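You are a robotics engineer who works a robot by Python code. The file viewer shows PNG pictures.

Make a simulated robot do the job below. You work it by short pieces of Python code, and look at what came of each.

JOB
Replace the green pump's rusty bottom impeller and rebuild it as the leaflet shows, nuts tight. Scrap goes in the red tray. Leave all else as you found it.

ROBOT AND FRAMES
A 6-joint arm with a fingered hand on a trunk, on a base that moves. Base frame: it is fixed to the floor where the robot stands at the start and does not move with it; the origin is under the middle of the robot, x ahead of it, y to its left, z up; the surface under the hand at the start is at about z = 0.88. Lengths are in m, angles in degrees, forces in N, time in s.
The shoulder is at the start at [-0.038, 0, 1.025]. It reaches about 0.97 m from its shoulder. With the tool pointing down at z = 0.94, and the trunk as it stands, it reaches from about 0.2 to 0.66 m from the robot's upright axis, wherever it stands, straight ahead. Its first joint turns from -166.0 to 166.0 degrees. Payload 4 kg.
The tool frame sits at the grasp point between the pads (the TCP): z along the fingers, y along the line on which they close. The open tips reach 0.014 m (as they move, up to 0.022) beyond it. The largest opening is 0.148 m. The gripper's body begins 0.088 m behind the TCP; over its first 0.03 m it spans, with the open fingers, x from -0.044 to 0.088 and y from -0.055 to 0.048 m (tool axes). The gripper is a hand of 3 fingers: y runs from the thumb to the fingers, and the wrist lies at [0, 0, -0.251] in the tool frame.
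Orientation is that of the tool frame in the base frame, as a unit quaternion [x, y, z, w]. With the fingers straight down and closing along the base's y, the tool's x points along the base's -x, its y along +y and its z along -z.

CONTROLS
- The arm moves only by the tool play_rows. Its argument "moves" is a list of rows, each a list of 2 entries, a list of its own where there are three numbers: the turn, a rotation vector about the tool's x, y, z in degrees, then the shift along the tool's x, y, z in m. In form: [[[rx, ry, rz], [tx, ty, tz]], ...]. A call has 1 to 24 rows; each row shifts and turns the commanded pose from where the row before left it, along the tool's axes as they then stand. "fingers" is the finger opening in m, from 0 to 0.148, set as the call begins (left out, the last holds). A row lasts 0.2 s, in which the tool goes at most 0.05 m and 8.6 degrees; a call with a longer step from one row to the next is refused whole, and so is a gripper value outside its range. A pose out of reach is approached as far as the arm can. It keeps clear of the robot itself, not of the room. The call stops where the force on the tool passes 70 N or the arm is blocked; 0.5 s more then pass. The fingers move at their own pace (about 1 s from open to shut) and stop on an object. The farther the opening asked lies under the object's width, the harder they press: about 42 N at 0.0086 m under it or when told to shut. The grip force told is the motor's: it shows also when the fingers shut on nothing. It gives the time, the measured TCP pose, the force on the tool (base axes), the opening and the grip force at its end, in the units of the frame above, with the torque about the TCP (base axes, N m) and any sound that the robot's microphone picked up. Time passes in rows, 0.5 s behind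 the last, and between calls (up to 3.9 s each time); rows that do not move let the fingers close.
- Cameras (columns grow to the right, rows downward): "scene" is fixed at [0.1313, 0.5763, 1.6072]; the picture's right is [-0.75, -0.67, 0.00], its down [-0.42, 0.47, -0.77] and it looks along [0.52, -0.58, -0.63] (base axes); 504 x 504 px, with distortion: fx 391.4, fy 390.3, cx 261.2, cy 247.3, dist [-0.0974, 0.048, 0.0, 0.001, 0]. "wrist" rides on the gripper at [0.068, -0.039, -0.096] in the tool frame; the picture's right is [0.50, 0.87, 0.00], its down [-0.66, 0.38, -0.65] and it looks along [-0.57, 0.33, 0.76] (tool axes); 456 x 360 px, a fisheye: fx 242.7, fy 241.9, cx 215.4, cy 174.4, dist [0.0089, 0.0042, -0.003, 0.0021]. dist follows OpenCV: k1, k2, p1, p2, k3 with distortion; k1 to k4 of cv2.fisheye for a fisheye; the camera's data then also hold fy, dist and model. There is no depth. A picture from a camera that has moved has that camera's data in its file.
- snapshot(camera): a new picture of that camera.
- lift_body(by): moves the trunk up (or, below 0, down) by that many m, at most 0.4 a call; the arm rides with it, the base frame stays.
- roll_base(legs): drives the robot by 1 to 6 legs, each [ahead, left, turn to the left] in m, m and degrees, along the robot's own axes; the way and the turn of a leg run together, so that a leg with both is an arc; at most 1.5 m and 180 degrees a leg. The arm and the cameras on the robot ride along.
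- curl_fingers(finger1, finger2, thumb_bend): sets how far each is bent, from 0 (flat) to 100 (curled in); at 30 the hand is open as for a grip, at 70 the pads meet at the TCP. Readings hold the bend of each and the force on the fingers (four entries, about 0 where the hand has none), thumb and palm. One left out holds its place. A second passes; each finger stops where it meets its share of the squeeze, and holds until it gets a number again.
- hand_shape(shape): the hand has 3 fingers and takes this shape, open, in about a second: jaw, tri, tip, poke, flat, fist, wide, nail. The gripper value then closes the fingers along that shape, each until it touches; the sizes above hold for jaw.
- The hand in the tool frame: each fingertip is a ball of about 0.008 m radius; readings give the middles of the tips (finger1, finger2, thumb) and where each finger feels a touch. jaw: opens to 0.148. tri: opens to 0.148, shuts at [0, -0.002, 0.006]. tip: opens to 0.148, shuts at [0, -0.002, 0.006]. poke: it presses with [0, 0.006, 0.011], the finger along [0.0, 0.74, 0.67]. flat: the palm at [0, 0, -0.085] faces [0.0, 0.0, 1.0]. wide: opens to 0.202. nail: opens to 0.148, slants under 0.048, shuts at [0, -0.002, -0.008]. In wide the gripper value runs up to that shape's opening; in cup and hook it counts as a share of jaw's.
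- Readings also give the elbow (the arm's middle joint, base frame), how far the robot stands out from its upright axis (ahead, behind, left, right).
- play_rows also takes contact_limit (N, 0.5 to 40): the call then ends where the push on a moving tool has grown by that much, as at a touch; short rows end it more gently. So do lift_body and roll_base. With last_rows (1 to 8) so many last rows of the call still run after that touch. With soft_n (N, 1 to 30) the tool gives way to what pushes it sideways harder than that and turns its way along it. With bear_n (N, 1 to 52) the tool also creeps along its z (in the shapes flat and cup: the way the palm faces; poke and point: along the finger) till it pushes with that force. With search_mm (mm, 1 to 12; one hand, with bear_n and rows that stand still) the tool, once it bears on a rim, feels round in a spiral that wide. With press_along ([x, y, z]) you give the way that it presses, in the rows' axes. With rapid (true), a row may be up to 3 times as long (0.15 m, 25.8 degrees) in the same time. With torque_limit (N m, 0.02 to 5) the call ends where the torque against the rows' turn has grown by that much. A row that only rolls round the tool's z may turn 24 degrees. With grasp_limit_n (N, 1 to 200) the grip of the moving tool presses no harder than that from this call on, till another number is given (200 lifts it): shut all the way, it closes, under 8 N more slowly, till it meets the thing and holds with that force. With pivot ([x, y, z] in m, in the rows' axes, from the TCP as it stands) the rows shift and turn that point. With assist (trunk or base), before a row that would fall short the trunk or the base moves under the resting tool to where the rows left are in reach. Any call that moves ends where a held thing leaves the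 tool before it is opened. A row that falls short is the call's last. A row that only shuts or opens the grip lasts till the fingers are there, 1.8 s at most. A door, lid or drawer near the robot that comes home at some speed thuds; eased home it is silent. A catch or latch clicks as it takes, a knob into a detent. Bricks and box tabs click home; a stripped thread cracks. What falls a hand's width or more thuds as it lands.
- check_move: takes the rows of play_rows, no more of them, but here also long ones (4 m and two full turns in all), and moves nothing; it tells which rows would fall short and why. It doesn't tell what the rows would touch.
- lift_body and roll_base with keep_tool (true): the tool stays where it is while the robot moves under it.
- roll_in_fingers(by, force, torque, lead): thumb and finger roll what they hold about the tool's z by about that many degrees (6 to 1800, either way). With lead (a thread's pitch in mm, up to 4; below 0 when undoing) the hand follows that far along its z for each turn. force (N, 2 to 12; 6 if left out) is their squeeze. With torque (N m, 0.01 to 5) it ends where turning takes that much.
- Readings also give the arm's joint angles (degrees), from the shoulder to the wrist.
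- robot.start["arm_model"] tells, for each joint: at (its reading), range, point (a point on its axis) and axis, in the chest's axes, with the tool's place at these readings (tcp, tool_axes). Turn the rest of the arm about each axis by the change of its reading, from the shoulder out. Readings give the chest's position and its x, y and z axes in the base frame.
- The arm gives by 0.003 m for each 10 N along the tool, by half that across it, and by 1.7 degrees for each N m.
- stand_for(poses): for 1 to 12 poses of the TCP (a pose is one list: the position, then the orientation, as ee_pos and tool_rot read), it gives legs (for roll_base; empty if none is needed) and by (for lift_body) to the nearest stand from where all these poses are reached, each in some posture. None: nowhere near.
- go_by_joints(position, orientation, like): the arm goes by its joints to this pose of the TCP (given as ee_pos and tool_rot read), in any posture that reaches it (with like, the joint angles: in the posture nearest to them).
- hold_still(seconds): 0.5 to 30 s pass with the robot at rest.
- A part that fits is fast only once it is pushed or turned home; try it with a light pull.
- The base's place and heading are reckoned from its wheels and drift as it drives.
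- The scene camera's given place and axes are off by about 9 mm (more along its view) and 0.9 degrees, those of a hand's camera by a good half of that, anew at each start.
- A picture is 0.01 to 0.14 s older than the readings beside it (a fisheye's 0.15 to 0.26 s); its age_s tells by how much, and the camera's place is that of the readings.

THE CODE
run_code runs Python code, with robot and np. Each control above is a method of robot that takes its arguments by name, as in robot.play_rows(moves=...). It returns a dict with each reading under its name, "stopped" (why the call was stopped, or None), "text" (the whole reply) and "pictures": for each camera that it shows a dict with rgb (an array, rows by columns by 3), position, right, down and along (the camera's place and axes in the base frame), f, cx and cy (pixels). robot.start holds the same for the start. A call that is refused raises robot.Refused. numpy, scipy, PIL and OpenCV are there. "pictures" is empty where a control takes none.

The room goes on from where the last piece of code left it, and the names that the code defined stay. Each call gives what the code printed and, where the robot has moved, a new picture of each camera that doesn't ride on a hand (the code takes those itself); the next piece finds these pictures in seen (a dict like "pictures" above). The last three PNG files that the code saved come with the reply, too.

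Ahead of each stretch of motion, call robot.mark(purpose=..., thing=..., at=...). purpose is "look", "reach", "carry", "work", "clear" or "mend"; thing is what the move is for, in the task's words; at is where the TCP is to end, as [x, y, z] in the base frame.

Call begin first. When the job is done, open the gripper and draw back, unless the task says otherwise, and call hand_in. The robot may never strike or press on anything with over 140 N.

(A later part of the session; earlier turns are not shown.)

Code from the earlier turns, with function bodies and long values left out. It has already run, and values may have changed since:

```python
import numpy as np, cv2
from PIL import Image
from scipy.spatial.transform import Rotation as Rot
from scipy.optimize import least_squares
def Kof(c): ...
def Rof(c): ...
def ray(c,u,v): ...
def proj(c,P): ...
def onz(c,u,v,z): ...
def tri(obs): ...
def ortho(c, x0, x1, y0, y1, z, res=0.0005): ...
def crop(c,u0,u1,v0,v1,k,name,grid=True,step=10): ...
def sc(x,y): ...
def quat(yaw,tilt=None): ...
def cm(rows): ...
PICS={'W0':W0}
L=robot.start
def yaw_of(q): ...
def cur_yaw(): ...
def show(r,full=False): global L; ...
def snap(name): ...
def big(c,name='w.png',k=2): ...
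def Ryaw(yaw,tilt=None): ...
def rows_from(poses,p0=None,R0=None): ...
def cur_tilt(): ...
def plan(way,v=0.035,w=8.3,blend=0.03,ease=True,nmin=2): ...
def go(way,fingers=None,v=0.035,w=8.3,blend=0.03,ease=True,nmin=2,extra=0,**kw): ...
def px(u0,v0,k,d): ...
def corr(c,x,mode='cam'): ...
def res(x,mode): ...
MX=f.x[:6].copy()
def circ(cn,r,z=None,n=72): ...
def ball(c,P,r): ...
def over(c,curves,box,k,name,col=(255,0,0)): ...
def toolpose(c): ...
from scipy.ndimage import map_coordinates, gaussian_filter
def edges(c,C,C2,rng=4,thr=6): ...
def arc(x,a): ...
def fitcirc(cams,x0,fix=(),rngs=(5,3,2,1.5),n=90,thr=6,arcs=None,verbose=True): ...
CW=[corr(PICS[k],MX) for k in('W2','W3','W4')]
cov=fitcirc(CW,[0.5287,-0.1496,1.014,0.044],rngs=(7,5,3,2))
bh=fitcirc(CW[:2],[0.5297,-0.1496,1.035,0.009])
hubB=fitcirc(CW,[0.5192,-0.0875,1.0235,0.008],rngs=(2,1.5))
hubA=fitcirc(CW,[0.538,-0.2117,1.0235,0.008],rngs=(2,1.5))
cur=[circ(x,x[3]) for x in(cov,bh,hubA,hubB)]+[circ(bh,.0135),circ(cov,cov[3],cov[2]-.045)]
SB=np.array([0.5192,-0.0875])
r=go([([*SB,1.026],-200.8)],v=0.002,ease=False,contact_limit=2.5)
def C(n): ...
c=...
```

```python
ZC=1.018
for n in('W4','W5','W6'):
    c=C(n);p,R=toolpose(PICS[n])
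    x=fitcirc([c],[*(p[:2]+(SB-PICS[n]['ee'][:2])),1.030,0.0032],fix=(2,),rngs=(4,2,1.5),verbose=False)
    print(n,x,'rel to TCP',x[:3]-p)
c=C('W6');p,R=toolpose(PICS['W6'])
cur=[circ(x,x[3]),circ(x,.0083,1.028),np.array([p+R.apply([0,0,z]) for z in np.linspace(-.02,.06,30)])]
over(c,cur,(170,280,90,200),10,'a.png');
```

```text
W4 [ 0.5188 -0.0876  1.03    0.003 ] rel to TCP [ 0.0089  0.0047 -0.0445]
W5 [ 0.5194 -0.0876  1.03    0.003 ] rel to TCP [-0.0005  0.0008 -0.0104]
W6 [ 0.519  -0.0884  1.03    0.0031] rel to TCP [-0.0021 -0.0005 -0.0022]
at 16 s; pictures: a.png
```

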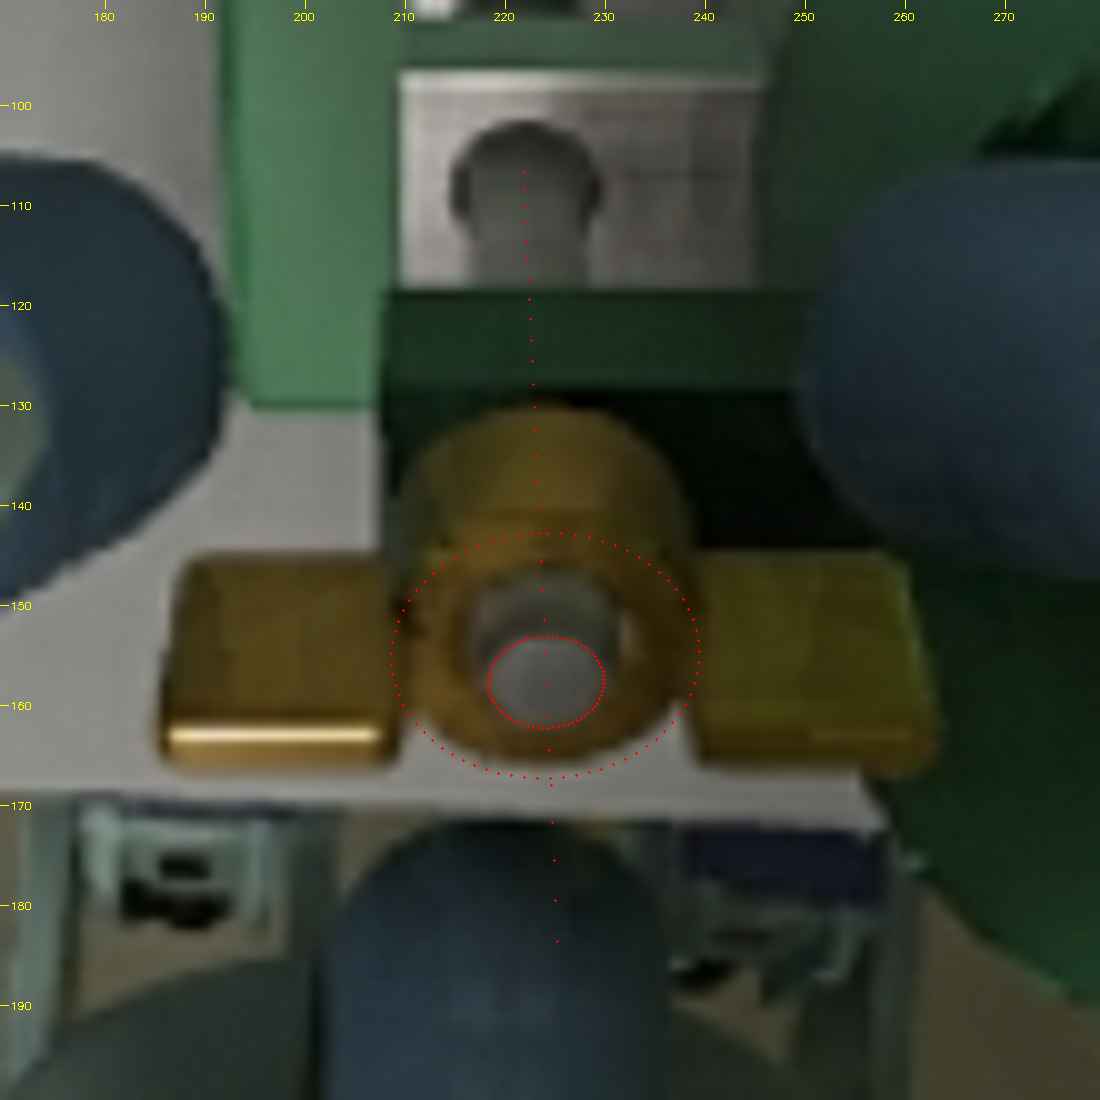

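```python
class Est: pass
E=Est();E.p=np.array([0.5203,-0.0867,1.0324]);E.var=np.full(3,0.0005**2);E.R=Rot.from_quat(L['tool_rot']);E.rv=0.12**2
LOG=[]
def cyaw():
    y=yaw_of(E.R.as_quat());return y+360*round((cur_yaw()-y)/360)
def ctilt(): return (E.R*Ryaw(cyaw()).inv()).as_rotvec(degrees=True)
COMP=np.array([0.00015,0.00015,0.0003])
def fuse(p,R=None,sd=0.0007):
    F=np.array(L['ft_force']);F=F*(np.linalg.norm(F)>1.5)
    K=E.var/(E.var+sd**2+(0.5*COMP*F)**2);E.p=E.p+K*(np.array(p)-COMP*F-E.p);E.var=(1-K)*E.var
    if R is not None and np.linalg.norm(L['wrist_torque'])<0.12:
        k=E.rv/(E.rv+0.12**2);E.R=Rot.from_rotvec(k*(R*E.R.inv()).as_rotvec())*E.R;E.rv*=1-k
def play(rows,**kw):
    r=show(robot.play_rows(moves=rows,**kw))
    p0=E.p.copy();path=[(E.p.copy(),E.R)]
    for rv,t in rows:
        E.p=E.p+E.R.apply(t);E.R=E.R*Rot.from_rotvec(rv,degrees=True);path.append((E.p.copy(),E.R))
    dist=np.linalg.norm(E.p-p0);E.var=E.var+(0.0001+min(dist,.1)*0.004)**2;E.rv+=0.04**2
    if r['stopped'] or any(k in kw for k in('bear_n','soft_n','search_mm')):
        # nearest point on the path, then free along the last direction
        m=np.array(r['ee_pos']);Rm=Rot.from_quat(r['tool_rot']);best=None
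        for (a,Ra),(b,Rb) in zip(path[:-1],path[1:]):
            for s in np.linspace(0,1,21):
                q=a+s*(b-a);Rq=Ra*Rot.from_rotvec(s*(Ra.inv()*Rb).as_rotvec());d=np.linalg.norm(q-m)+0.05*(Rq.inv()*Rm).magnitude()
                if best is None or d<best[0]: best=(d,q,Rq,np.abs(b-a)/(np.linalg.norm(b-a)+1e-9))
        E.p,E.R=best[1],best[2];E.var=E.var+(0.003*best[3])**2
        if 'bear_n' in kw: E.var[2]+=0.01**2
        if 'soft_n' in kw or 'search_mm' in kw: E.var+=0.005**2;E.rv+=1
    inn=np.array(r['ee_pos'])-E.p
    if np.linalg.norm(inn)>0.005: print('   ! pose off',inn);E.var+=0.005**2;E.rv+=1
    fuse(r['ee_pos'],Rot.from_quat(r['tool_rot']));LOG.append((r['t'],inn))
    print('   est',E.p,'yaw %.1f'%cyaw(),'tilt',ctilt()[:2].round(2))
    return r
def plan2(way,**k):
    global L
    L0=L;L=dict(L0);L['ee_pos']=E.p;L['tool_rot']=E.R.as_quat()
    try: return rows_from(plan(way,**k))
    finally: L=L0
Z=[[0,0,0],[0,0,0]]
def go(way,fingers=None,v=0.035,w=8.3,blend=0.03,ease=True,nmin=2,extra=0,pre=0,**kw):
    rows=[Z]*pre+plan2(way,v=v,w=w,blend=blend,ease=ease,nmin=nmin)+[Z]*extra
    if fingers is not None: kw['fingers']=fingers
    while rows:
        n=len(rows) if len(rows)<=24 else min(24,(len(rows)+1)//2)
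        r=play(rows[:n],**kw); rows=rows[n:]
        if r['stopped']: break
    return r
_snap=snap
def snap(name):
    c=_snap(name);p,R=toolpose(c)
    if getattr(E,'last',None)!=tuple(p): fuse(p,R,0.0009);E.last=tuple(p)
    c['est']=E.p.copy();c['estR']=E.R;c['F']=np.array(L['ft_force']);return c
_show=show
def show(r,full=False):
    global L
    L=r
    if full: print(r['text']); return r
    print('t',r['t'],'| ee',r['ee_pos'],'yaw %.1f'%cur_yaw(),'F',r['ft_force'],'T',r['wrist_torque'],'w',r['grip_width'],'gf',r['gripper_force'],'ff',r['finger forces'])
    known={'t','ee_pos','tool_rot','ft_force','wrist_torque','grip_width','gripper_force','shape','bend','finger forces','fingertips','joint angles','elbow','trunk travel left (down, up)','robot x, y, heading','stands out','chest position','chest axes',"joints allow a turn about the tool's z of"}
    for ln in r['text'].split('\n'):
        if ln.split(':')[0] not in known: print('   >',ln)
    return r
robot.mark(purpose='reach',thing='left wing nut',at=[*SB,1.033])
r=go([([0.5192,-0.0880,1.0335],-200.8)],fingers=0.0,grasp_limit_n=20,extra=3)
print(r['fingertips'],r['bend'])
c=snap('W7');crop(c,150,300,80,220,7,'a.png');
```

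```text
t 17.9 | ee [0.5175, -0.0862, 1.0328] yaw -200.7 F [1.6, 1.3, 0.5] T [0.01, -0.01, -0.04] w 0.0137 gf 17.3 ff [0.1, 0.8, 0.0, 0.1, 3.4, 0.0]
   > mean force: [1.17, 0.83, 1.41]
   > touch: [-, [-0.0082, 0.0062, 0.0056], [-0.005, -0.0118, 0.0075]]
   est [ 0.5185 -0.0874  1.0332] yaw -200.8 tilt [0.02 0.12]
[[0.0185, 0.0115, 0.0061], [-0.0143, 0.0071, 0.0054], [0.0001, -0.0142, 0.0066]] [63.0, 65.0, 68.0]
at 18 s; pictures: scene, a.png
```

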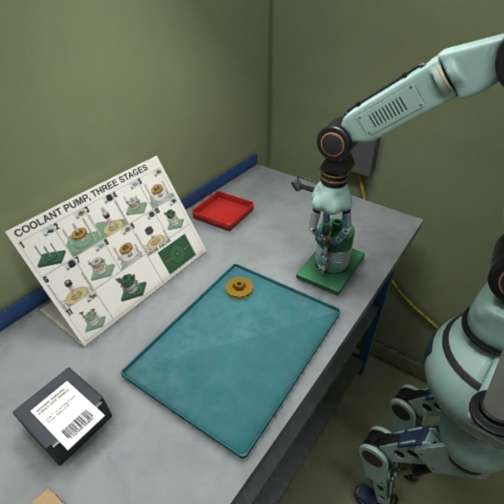

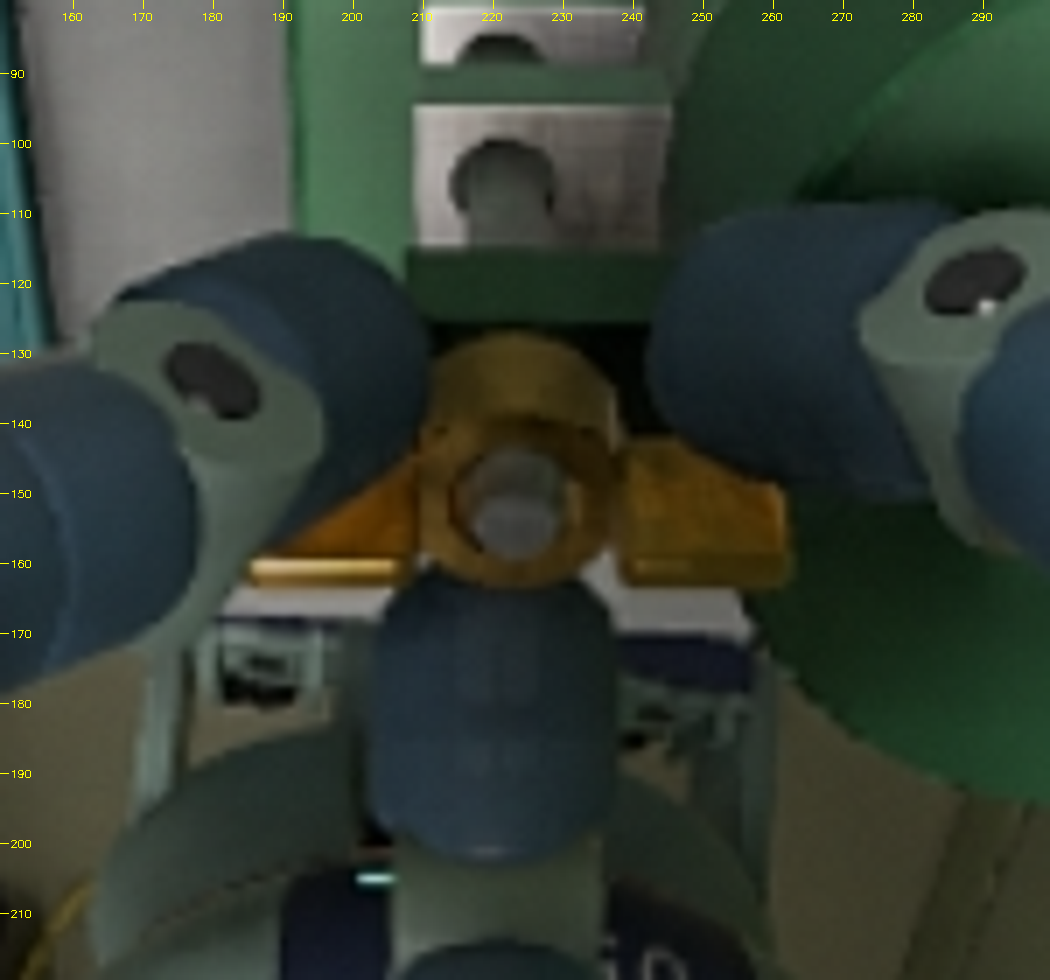

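```python
def turn(deg,pitch=0.0,step=24,pre=0,post=0,first=(),shift=None,**kw):
    # deg>0: anticlockwise seen from above (undo); the hand follows the thread
    a=list(first);rem=abs(deg)-sum(a);n=int(np.ceil(rem/step));a+=[rem/n]*n if n>0 else []
    sg=np.sign(deg)
    return play([Z]*pre+[[[0,0,float(-sg*x)],[0,0,0]] if (pitch==0 or x>8.5) else [[0,0,float(-sg*x)],[0,0,float(-sg*x/360*pitch)]] for x in a]+[Z]*post,**kw)
try: print(robot.check_move(moves=[[[0,0,-20],[0,0,-0.0001]]])['text'])
except Exception as e: print(e)
robot.mark(purpose='work',thing='left wing nut',at=[*SB,1.034])
r=turn(40,first=(2,3,4,5),step=7,torque_limit=1.2)
print(r['fingertips'],r['bend'])
c=snap('W8');big(c,'a.png',3)
```

```text
every row is in reach
fingertips at the last pose, as now bent (base frame): [[0.537, -0.099, 1.027], [0.505, -0.096, 1.027], [0.519, -0.074, 1.026]]
t 20.0 | ee [0.5176, -0.0867, 1.0328] yaw -161.0 F [-2.5, 5.7, -0.5] T [-0.01, 0.06, -0.06] w 0.0138 gf 20.3 ff [15.0, 19.4, 0.0, 0.0, 17.4, 0.0]
   > touch: [[0.007, 0.0062, 0.0021], [-0.0088, 0.0041, 0.0085], [-0.0025, -0.007, 0.0045]]
   est [ 0.5185 -0.0877  1.0331] yaw -160.8 tilt [0.04 0.35]
[[0.0131, 0.0063, 0.0027], [-0.0129, 0.0028, 0.0043], [0.0005, -0.0111, 0.0044]] [68.0, 68.0, 67.0]
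at 20 s; pictures: scene, a.png
```

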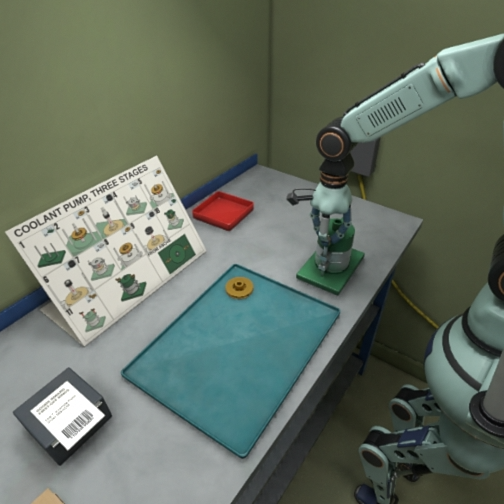

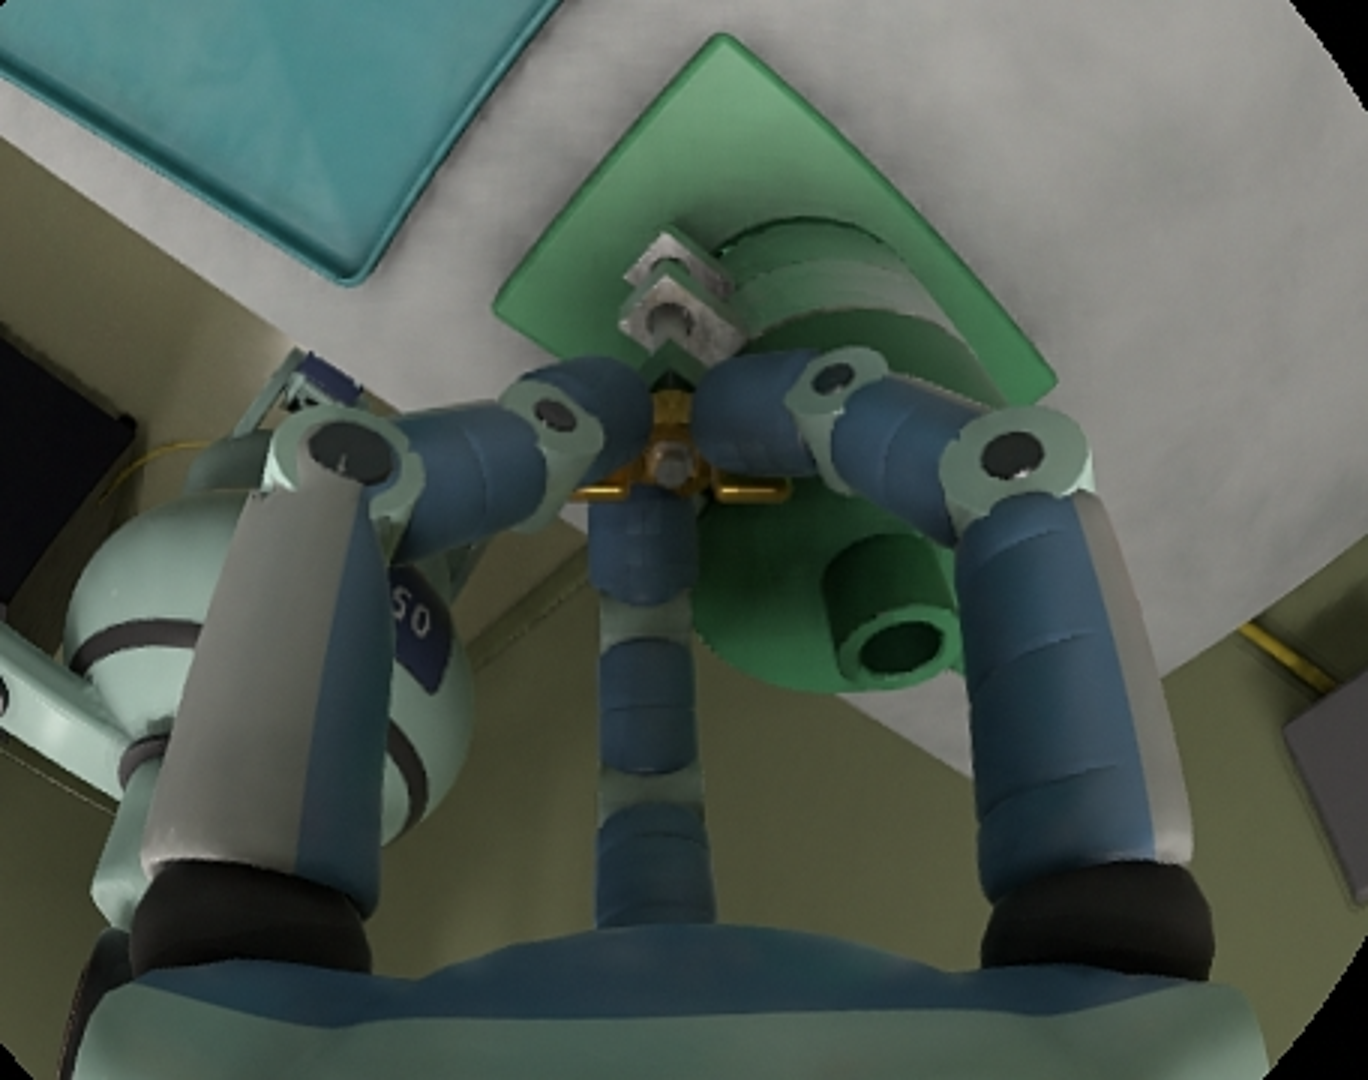

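```python
def turn(deg,pitch=0.0,step=24,pre=0,post=0,first=(),last=(),**kw):
    a=list(first);rem=abs(deg)-sum(a)-sum(last);n=int(np.ceil(rem/step-1e-6));a+=([rem/n]*n if n>0 else [])+list(last)
    sg=np.sign(deg)
    return play([Z]*pre+[[[0,0,float(-sg*x)],[0,0,float(-sg*x/360*pitch)]] for x in a]+[Z]*post,**kw)
try:
    r=turn(246,pitch=0.0015,first=(12,),last=(12,),grasp_limit_n=12,torque_limit=1.0)
except robot.Refused as e:
    print('refused',e)
    r=turn(246,pitch=0,first=(12,),last=(12,),grasp_limit_n=12,torque_limit=1.0)
print(r['fingertips'],r['bend'])
c=snap('W9');big(c,'a.png',3)
```

```text
t 22.9 | ee [0.5198, -0.0878, 1.0318] yaw 85.1 F [4.7, -0.5, -0.9] T [0.0, -0.04, -0.03] w 0.0137 gf 12.1 ff [10.9, 13.4, 0.0, 0.0, 8.9, 0.0]
   > touch: [[0.0094, 0.0068, 0.0034], [-0.0066, 0.004, 0.0043], [-0.0028, -0.007, 0.0054]]
   est [ 0.5187 -0.0877  1.0337] yaw 85.1 tilt [-0.    0.42]
[[0.0141, 0.0072, 0.0046], [-0.0118, 0.0043, 0.006], [0.0005, -0.0111, 0.0044]] [67.0, 68.0, 67.0]
at 23 s; pictures: scene, a.png
```

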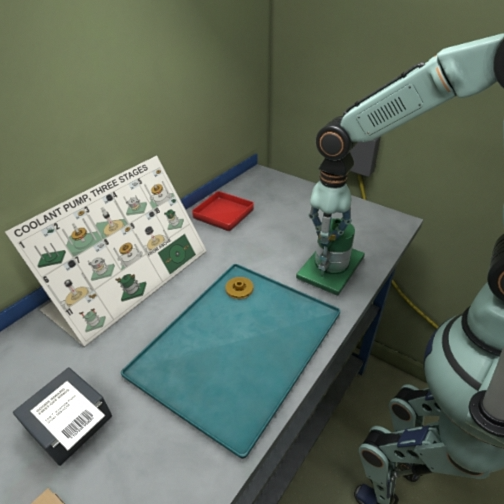

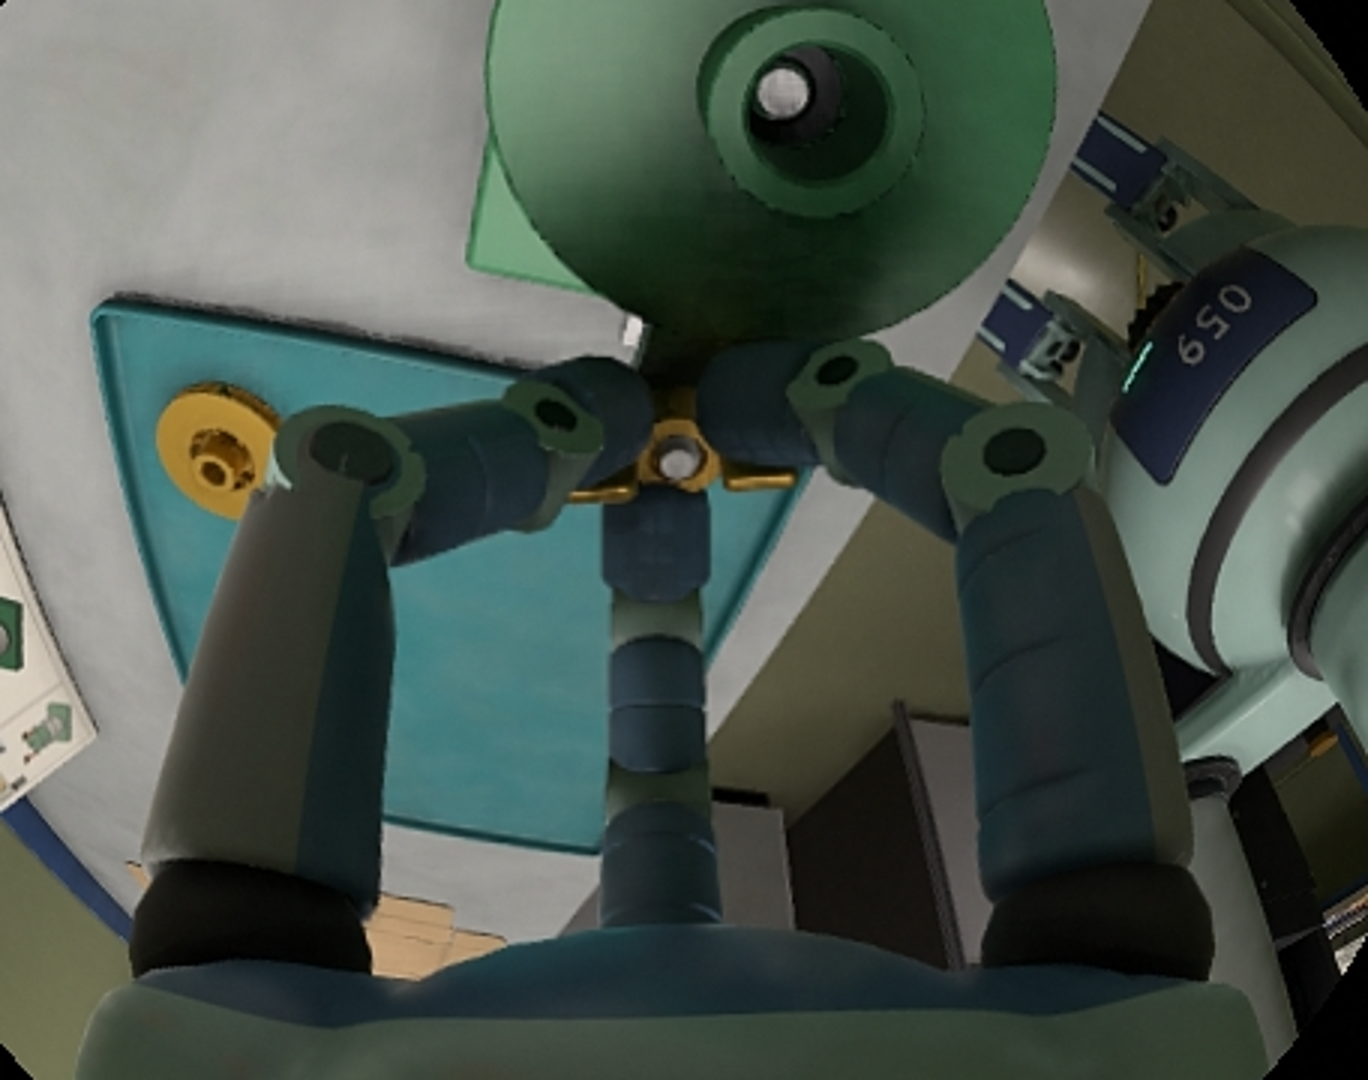

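```python
def rewind(deg,fingers=0.046,lift=0.008,dz=0.0):
    sg=np.sign(deg);n=int(np.ceil((abs(deg)-16)/24));a=(abs(deg)-16)/n
    rows=[[[0,0,0],[0,0,-lift*0.6]],[[0,0,float(-sg*8)],[0,0,-lift*0.4]]]+[[[0,0,float(-sg*a)],[0,0,0]]]*n+[[[0,0,float(-sg*8)],[0,0,lift-dz]]]
    return play(rows,fingers=fingers)
r=rewind(-300)
c=snap('W10')
def nutfit(n,S,z0):
    c=C(n);p,R=toolpose(PICS[n])
    st=fitcirc([c],[*S,1.030,0.003],fix=(2,3),rngs=(3,2,1.5),verbose=False)
    hb=fitcirc([c],[*st[:2],z0,0.008],fix=(0,1),rngs=(3,2,1.5),verbose=False)
    print(n,'stud',st,'hub',hb);return st,hb
a=[]
for n,z0 in(('W5',1.027),('W6',1.027),('W10',1.028)):
    st,hb=nutfit(n,SB,z0);a.append(over(C(n),[circ(st,st[3],n=30),circ(hb,hb[3],n=40)],(175,275,105,190),6,None))
Image.fromarray(np.hstack(a[1:])).save('a.png')
```

```text
t 26.3 | ee [0.5187, -0.0885, 1.0348] yaw -214.7 F [0.5, -0.1, 0.7] T [-0.01, -0.01, 0.0] w 0.047 gf 0.1 ff [0.0, 0.0, 0.0, 0.1, 0.0, 0.1]
   est [ 0.5188 -0.088   1.0339] yaw -214.8 tilt [-0.03  0.48]
W5 stud [ 0.5194 -0.0876  1.03    0.003 ] hub [ 0.5194 -0.0876  1.0269  0.0086]
W6 stud [ 0.519  -0.0884  1.03    0.003 ] hub [ 0.519  -0.0884  1.0268  0.0084]
W10 stud [ 0.5205 -0.0888  1.03    0.003 ] hub [ 0.5205 -0.0888  1.0281  0.0085]
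at 26 s; pictures: scene, a.png
```

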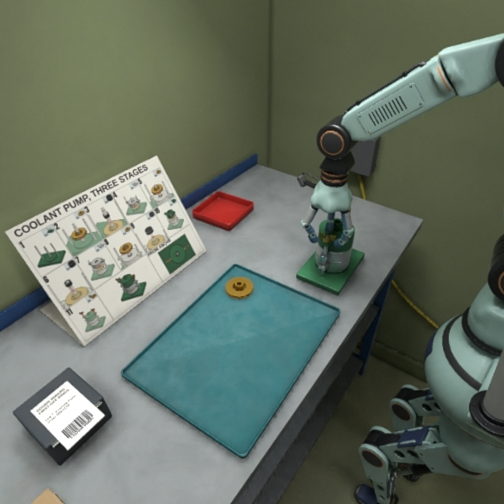

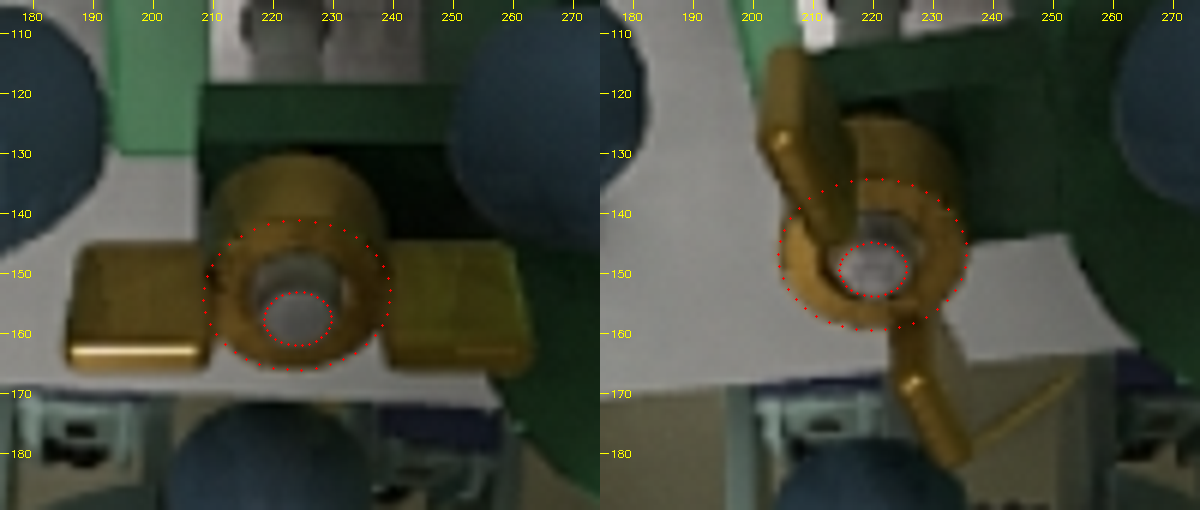

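```python
def wingang(n,S,z,a0):
    # wing direction by the share of brass colour along the wing's top edge
    c=C(n);im=c['rgb'].astype(float);m=gaussian_filter(np.clip((im[...,0]-im[...,2])/(im.sum(2)+30)*3,0,1)*(im[...,0]>im[...,1]),.5);best=[]
    for a in np.arange(a0-45,a0+45,.5):
        d=np.array([np.cos(np.radians(a)),np.sin(np.radians(a))])
        P=np.array([[*(S+d*r),zz] for r in np.r_[np.linspace(-.019,-.011,9),np.linspace(.011,.019,9)] for zz in np.linspace(z-.011,z,8)])
        uv=proj(c,P);best.append((map_coordinates(m,[uv[:,1],uv[:,0]],order=1).mean(),a))
    b=np.array(best);w=np.clip(b[:,0]-(b[:,0].max()*.9),0,None);return (w*b[:,1]).sum()/w.sum()
print(wingang('W6',np.array([0.519,-0.0884]),1.036,99),wingang('W10',np.array([0.5205,-0.0888]),1.037,25))
for i in range(2):
    r=turn(300,pitch=0.0016,pre=2,first=(12,),last=(12,),fingers=0.0,grasp_limit_n=10,torque_limit=1.0)
    print(r['fingertips'])
    snap('Ws%d'%i)
    if r['stopped']: break
    rewind(-300);snap('Wr%d'%i)
    st,hb=nutfit('Wr%d'%i,SB+[0.001,-0.001],1.0294+0.0013*i);print(wingang('Wr%d'%i,st[:2],hb[2]+.009,25-60*(i+1)))
a=[crop(PICS[n],175,275,105,190,6,None) for n in('Ws0','Wr0','Ws1','Wr1')]
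Image.fromarray(np.vstack([np.hstack(a[:2]),np.hstack(a[2:])])).save('a.png')
```

```text
97.07885128725599 18.6075550942005
t 30.7 | ee [0.5192, -0.0878, 1.0352] yaw 85.5 F [-0.3, 3.4, -0.5] T [0.01, 0.0, -0.07] w 0.014 gf 9.7 ff [10.1, 13.9, 0.1, 0.0, 4.5, 0.1]
   > touch: [[0.0082, 0.005, 0.0061], [-0.0077, 0.0037, 0.0063], [0.0026, -0.0077, 0.0038]]
   est [ 0.519  -0.0882  1.0354] yaw 85.3 tilt [-0.07  0.49]
[[0.0121, 0.0066, 0.0065], [-0.0112, 0.0028, 0.0059], [0.0002, -0.014, 0.0037]]
t 34.1 | ee [0.5184, -0.0873, 1.0349] yaw -214.9 F [0.1, 0.5, 0.2] T [-0.01, 0.02, -0.02] w 0.0466 gf 0.0 ff [0.1, 0.0, 0.1, 0.0, 0.0, 0.1]
   est [ 0.5188 -0.0882  1.0353] yaw -214.7 tilt [-0.04  0.44]
Wr0 stud [ 0.5177 -0.0883  1.03    0.003 ] hub [ 0.5177 -0.0883  1.0291  0.0084]
-47.19948262473177
t 39.1 | ee [0.5181, -0.0884, 1.0366] yaw 85.5 F [-4.2, -0.2, 0.2] T [-0.01, 0.05, -0.02] w 0.0191 gf 10.0 ff [8.0, 9.5, 0.0, 0.0, 7.8, 0.0]
   > touch: [[0.0181, 0.0108, 0.0057], [-0.008, 0.0042, 0.0059], [0.0, -0.0069, 0.0043]]
   est [ 0.5188 -0.0883  1.0367] yaw 85.3 tilt [-0.05  0.42]
[[0.0232, 0.0127, 0.0057], [-0.0114, 0.0069, 0.006], [0.0003, -0.0136, 0.0051]]
t 42.4 | ee [0.518, -0.0887, 1.0363] yaw -214.9 F [1.2, 0.0, 0.6] T [-0.05, 0.0, -0.02] w 0.0463 gf 0.1 ff [0.1, 0.0, 0.1, 0.0, 0.0, 0.0]
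   est [ 0.5188 -0.0885  1.0366] yaw -214.7 tilt [-0.02  0.41]
Wr1 stud [ 0.5195 -0.0884  1.03    0.003 ] hub [ 0.5195 -0.0884  1.03    0.0083]
-123.00113082331568
at 42 s; pictures: scene, a.png
```

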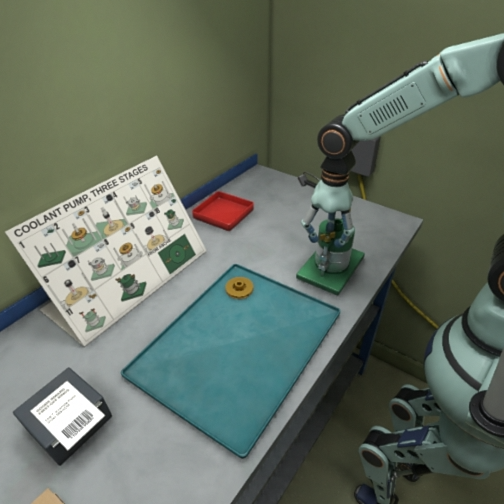

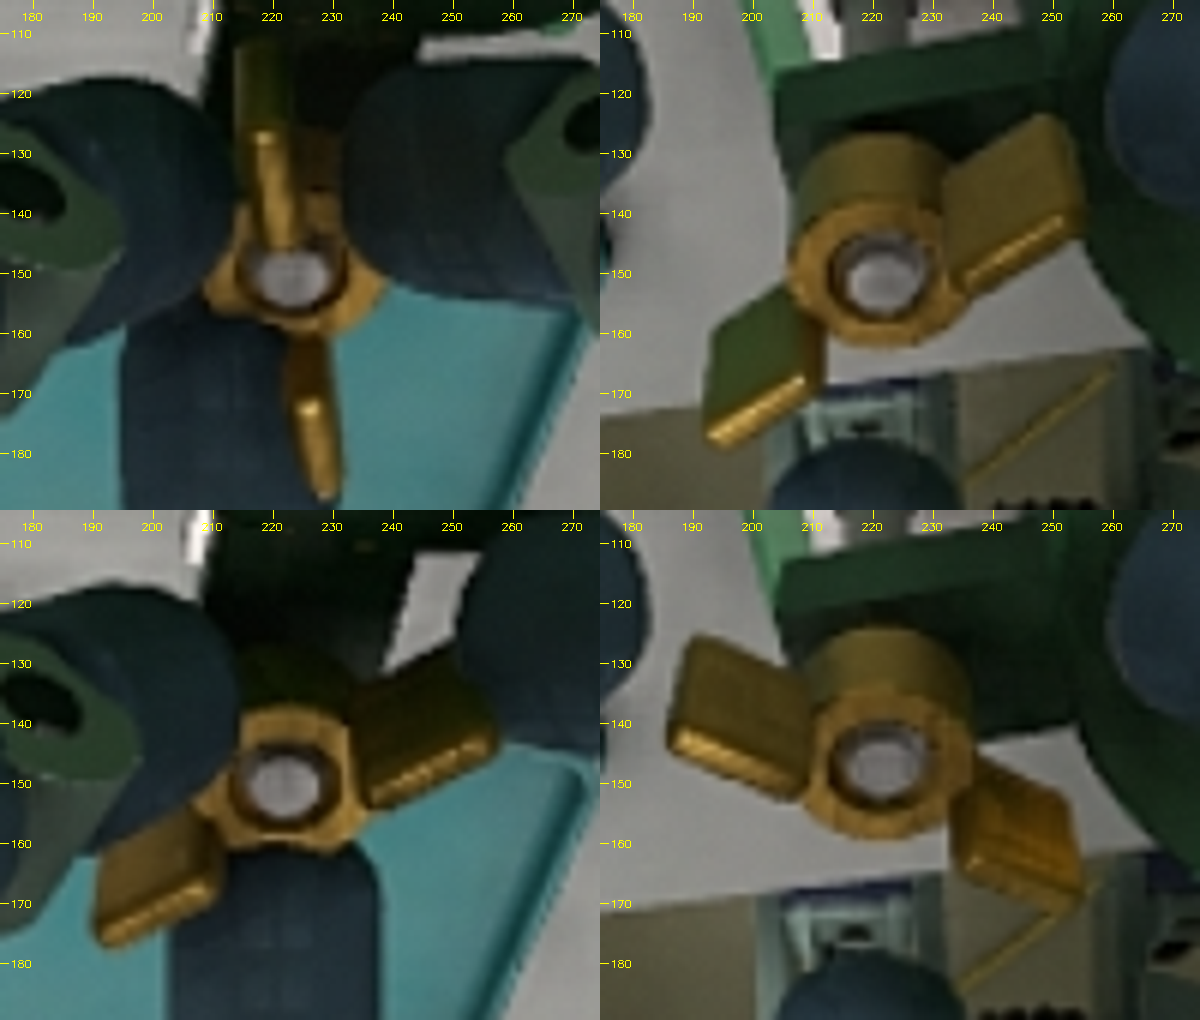

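```python
def wingang2(n,z,a0,span=45):
    # same, but about the tool axis (nut centred in the hand)
    p,R=toolpose(PICS[n]);return wingang(n,p[:2],p[2]+z,a0)
print(wingang2('Ws0',0.003,-35),wingang2('Ws1',0.003,-110),wingang2('W9',0.003,25),wingang2('Wr0',0.003,-35),wingang2('Wr1',0.003,-110))
r=turn(-243-cyaw(),step=15)
r=turn(331,pitch=0.00125,pre=2,first=(12,),last=(12,),fingers=0.0,grasp_limit_n=10,torque_limit=1.0)
print(r['fingertips']);snap('Ws2')
r=play([[[0,0,0],[0,0,-0.002]]]*2,contact_limit=3)
print(r['fingertips']);snap('Wp2')
print(wingang2('Ws2',0.003,57+331-5))
a=[crop(PICS[n],175,275,105,190,6,None) for n in('Ws2','Wp2')]
Image.fromarray(np.hstack(a)).save('a.png')
```

```text
-56.10751355677536 -122.11697585710566 13.845831323545351 -48.52832642383864 -124.64800637317157
t 43.3 | ee [0.517, -0.0882, 1.0375] yaw -243.3 F [0.5, -0.1, -0.3] T [-0.03, 0.01, 0.01] w 0.0464 gf 0.1 ff [0.1, 0.0, 0.0, 0.0, 0.0, 0.0]
   est [ 0.5185 -0.0885  1.0367] yaw -243.1 tilt [-0.    0.37]
t 47.9 | ee [0.518, -0.0888, 1.0379] yaw 88.1 F [-1.9, -5.4, 1.1] T [0.01, 0.0, -0.05] w 0.0135 gf 9.7 ff [10.5, 10.3, 0.0, 0.0, 9.4, 0.0]
   > touch: [[0.0073, 0.0037, 0.0053], [-0.0083, 0.0038, 0.0067], [-0.0035, -0.0101, 0.0054]]
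   est [ 0.5185 -0.0885  1.0378] yaw 88.0 tilt [0.02 0.38]
[[0.0111, 0.0045, 0.0057], [-0.0127, 0.0081, 0.0052], [-0.0007, -0.0143, 0.0059]]
t 48.9 | ee [0.5181, -0.0889, 1.0382] yaw 88.7 F [-2.4, -3.9, -0.1] T [-0.02, -0.02, 0.01] w 0.013 gf 10.0 ff [10.1, 10.0, 0.1, 0.1, 8.0, 0.1]
   > touch: [[0.0066, 0.0036, 0.0063], [-0.0094, 0.0046, 0.0065], [-0.0022, -0.0093, 0.0048]]
   > stopped in row 2: the force on the tool changed by as much as was asked; the commanded pose now lies on the row's line, as far along as the tool got
   est [ 0.5184 -0.0886  1.0382] yaw 88.2 tilt [0.05 0.42]
[[0.0111, 0.0045, 0.0057], [-0.013, 0.0076, 0.0059], [-0.0007, -0.0143, 0.0059]]
389.3828368241563
at 49 s; pictures: scene, a.png
```

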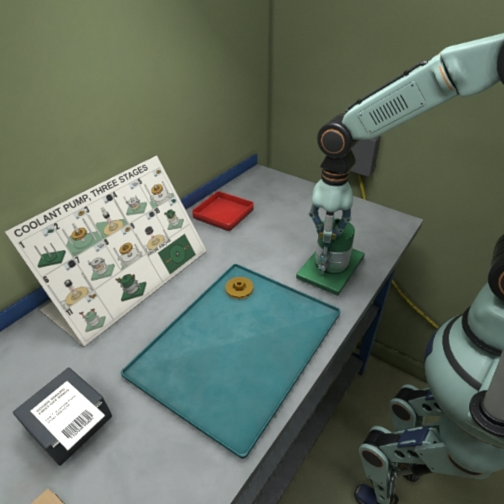

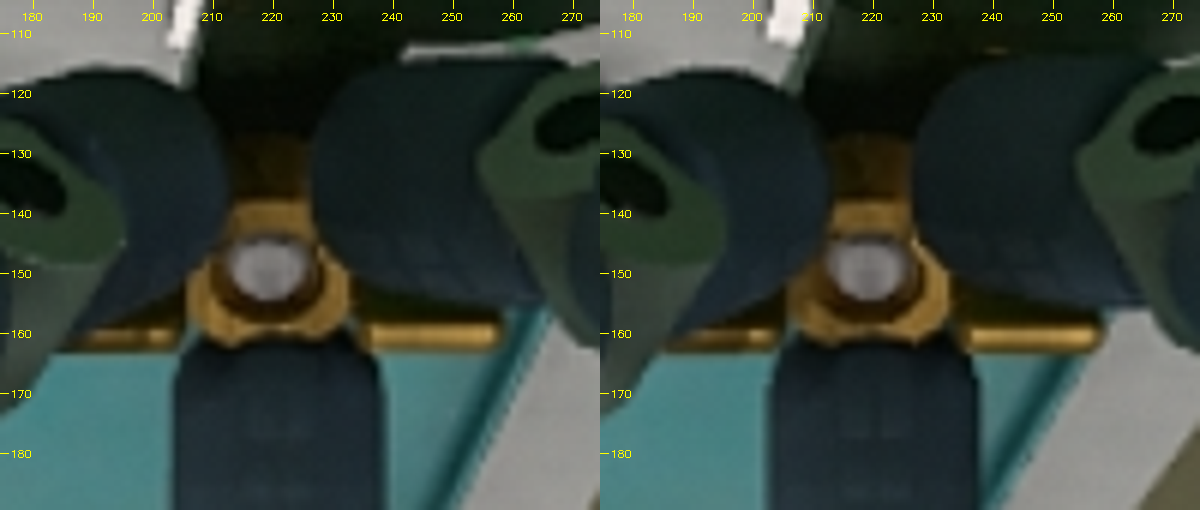

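```python
def near60(a,lo):   # smallest yaw >= lo that fits wings pointing along a
    return lo+(a-lo)%60
def yawlim():
    j=L['joint angles'];y=cur_yaw();return y-(172-j[6]),y+(j[6]+172)
NT={'B':857+332}
def undo_stroke(tag,wa,key):
    lo,hi=yawlim();psi=near60(wa,lo+4)
    rewind(psi-cyaw());n='%sr'%tag;snap(n)
    p,R=toolpose(PICS[n]);wa2=wingang(n,p[:2],p[2]+.003,wa);print('   wing',wa,'->',wa2)
    d=hi-4-cyaw()
    r=turn(d,pitch=0.00125,pre=2,first=(12,),last=(12,),fingers=0.0,grasp_limit_n=10,torque_limit=1.0)
    n='%ss'%tag;snap(n);wa3=wingang2(n,.003,wa2+d-4);NT[key]+=wa3-wa2;print('   wing now',wa3,'expected',wa2+d,'total',NT[key],r['fingertips'])
    return wa3
def pull():
    r=play([[[0,0,0],[0,0,-0.002]]]*2,contact_limit=3);return r['stopped'] is None
wa=389.4;free=False
for i in range(3):
    wa=undo_stroke('B%d'%i,wa,'B');free=pull()
    if free: break
print('free',free);snap('Bp')
a=[crop(PICS[n],175,275,105,190,5,None) for n in [k for k in PICS if k[0]=='B'][-6:]]
Image.fromarray(np.vstack([np.hstack(a[:len(a)//2]),np.hstack(a[-(len(a)//2):])])).save('a.png')
```

```text
t 52.2 | ee [0.5191, -0.0879, 1.037] yaw -210.9 F [0.4, 0.0, -0.6] T [-0.03, -0.01, -0.02] w 0.045 gf 0.0 ff [0.0, 0.0, 0.1, 0.0, 0.0, 0.1]
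   est [ 0.5186 -0.0886  1.0377] yaw -210.7 tilt [-0.03  0.44]
   wing 389.4 -> 366.1122856871853
t 57.1 | ee [0.52, -0.0879, 1.039] yaw 89.2 F [5.0, -3.3, 0.4] T [-0.01, -0.03, 0.04] w 0.0139 gf 10.6 ff [9.4, 2.1, 0.1, 0.0, 9.3, 0.0]
   > touch: [[0.0076, 0.0044, 0.0062], [-0.0095, 0.011, 0.0043], [0.0002, -0.0059, 0.0062]]
   est [ 0.5187 -0.0885  1.0389] yaw 89.0 tilt [-0.05  0.33]
   wing now 684.4398639356485 expected 665.7063359512823 total 1507.3275782484632 [[0.0134, 0.0055, 0.0057], [-0.0156, 0.0082, 0.0024], [-0.0001, -0.01, 0.0051]]
t 58.0 | ee [0.5203, -0.0891, 1.0411] yaw 89.2 F [3.7, -2.3, -1.8] T [0.0, -0.06, -0.01] w 0.0139 gf 9.7 ff [9.1, 1.8, 0.0, 0.0, 11.0, 0.0]
   > touch: [[0.0069, 0.004, 0.0055], [-0.0115, 0.013, 0.0042], [0.0003, -0.0069, 0.005]]
   est [ 0.519  -0.0886  1.0428] yaw 89.1 tilt [-0.05  0.2 ]
free True
at 58 s; pictures: scene, a.png
```

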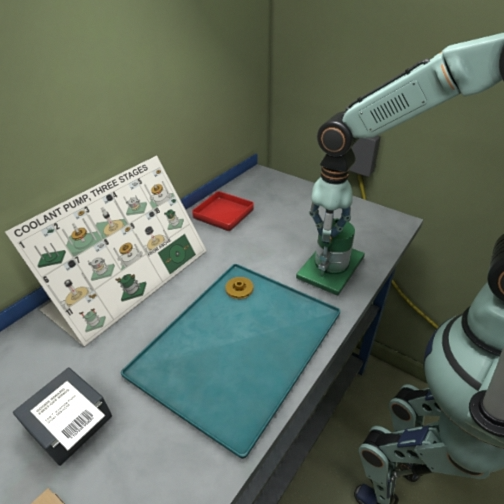

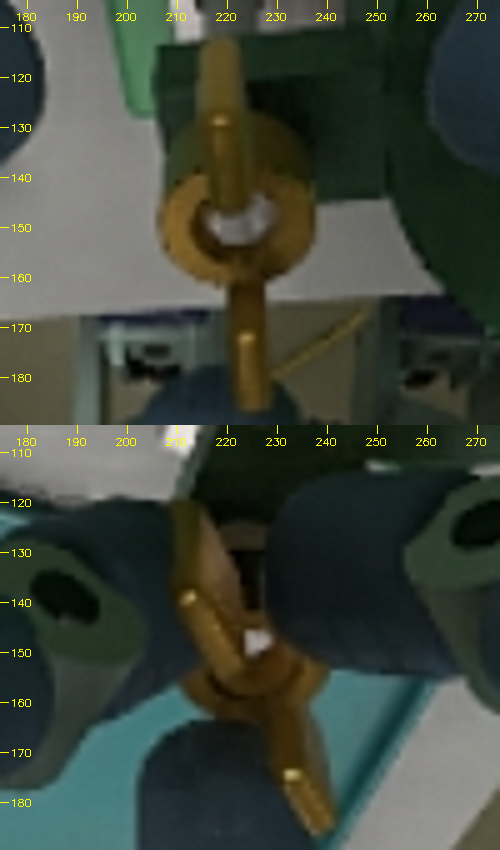

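```python
a=[crop(PICS[n],165,285,85,195,6,None) for n in ('B0s','Bp')]
Image.fromarray(np.hstack(a)).save('a.png')
big(PICS['Bp'],'b.png',3)
for n in ('B0r','B0s','Bp'): print(n,toolpose(PICS[n])[0],PICS[n]['ee'],PICS[n]['est'])
crop(seen['scene'],290,380,190,290,9,'c.png');
```

```text
B0r [ 0.5202 -0.0898  1.0388] [ 0.5191 -0.0879  1.037 ] [ 0.5187 -0.0887  1.0379]
B0s [ 0.522  -0.0903  1.0404] [ 0.52   -0.0879  1.039 ] [ 0.5189 -0.0886  1.0391]
Bp [ 0.5218 -0.0908  1.0427] [ 0.5203 -0.0891  1.0411] [ 0.5191 -0.0887  1.0429]
at 58 s; pictures: a.png, b.png, c.png
```

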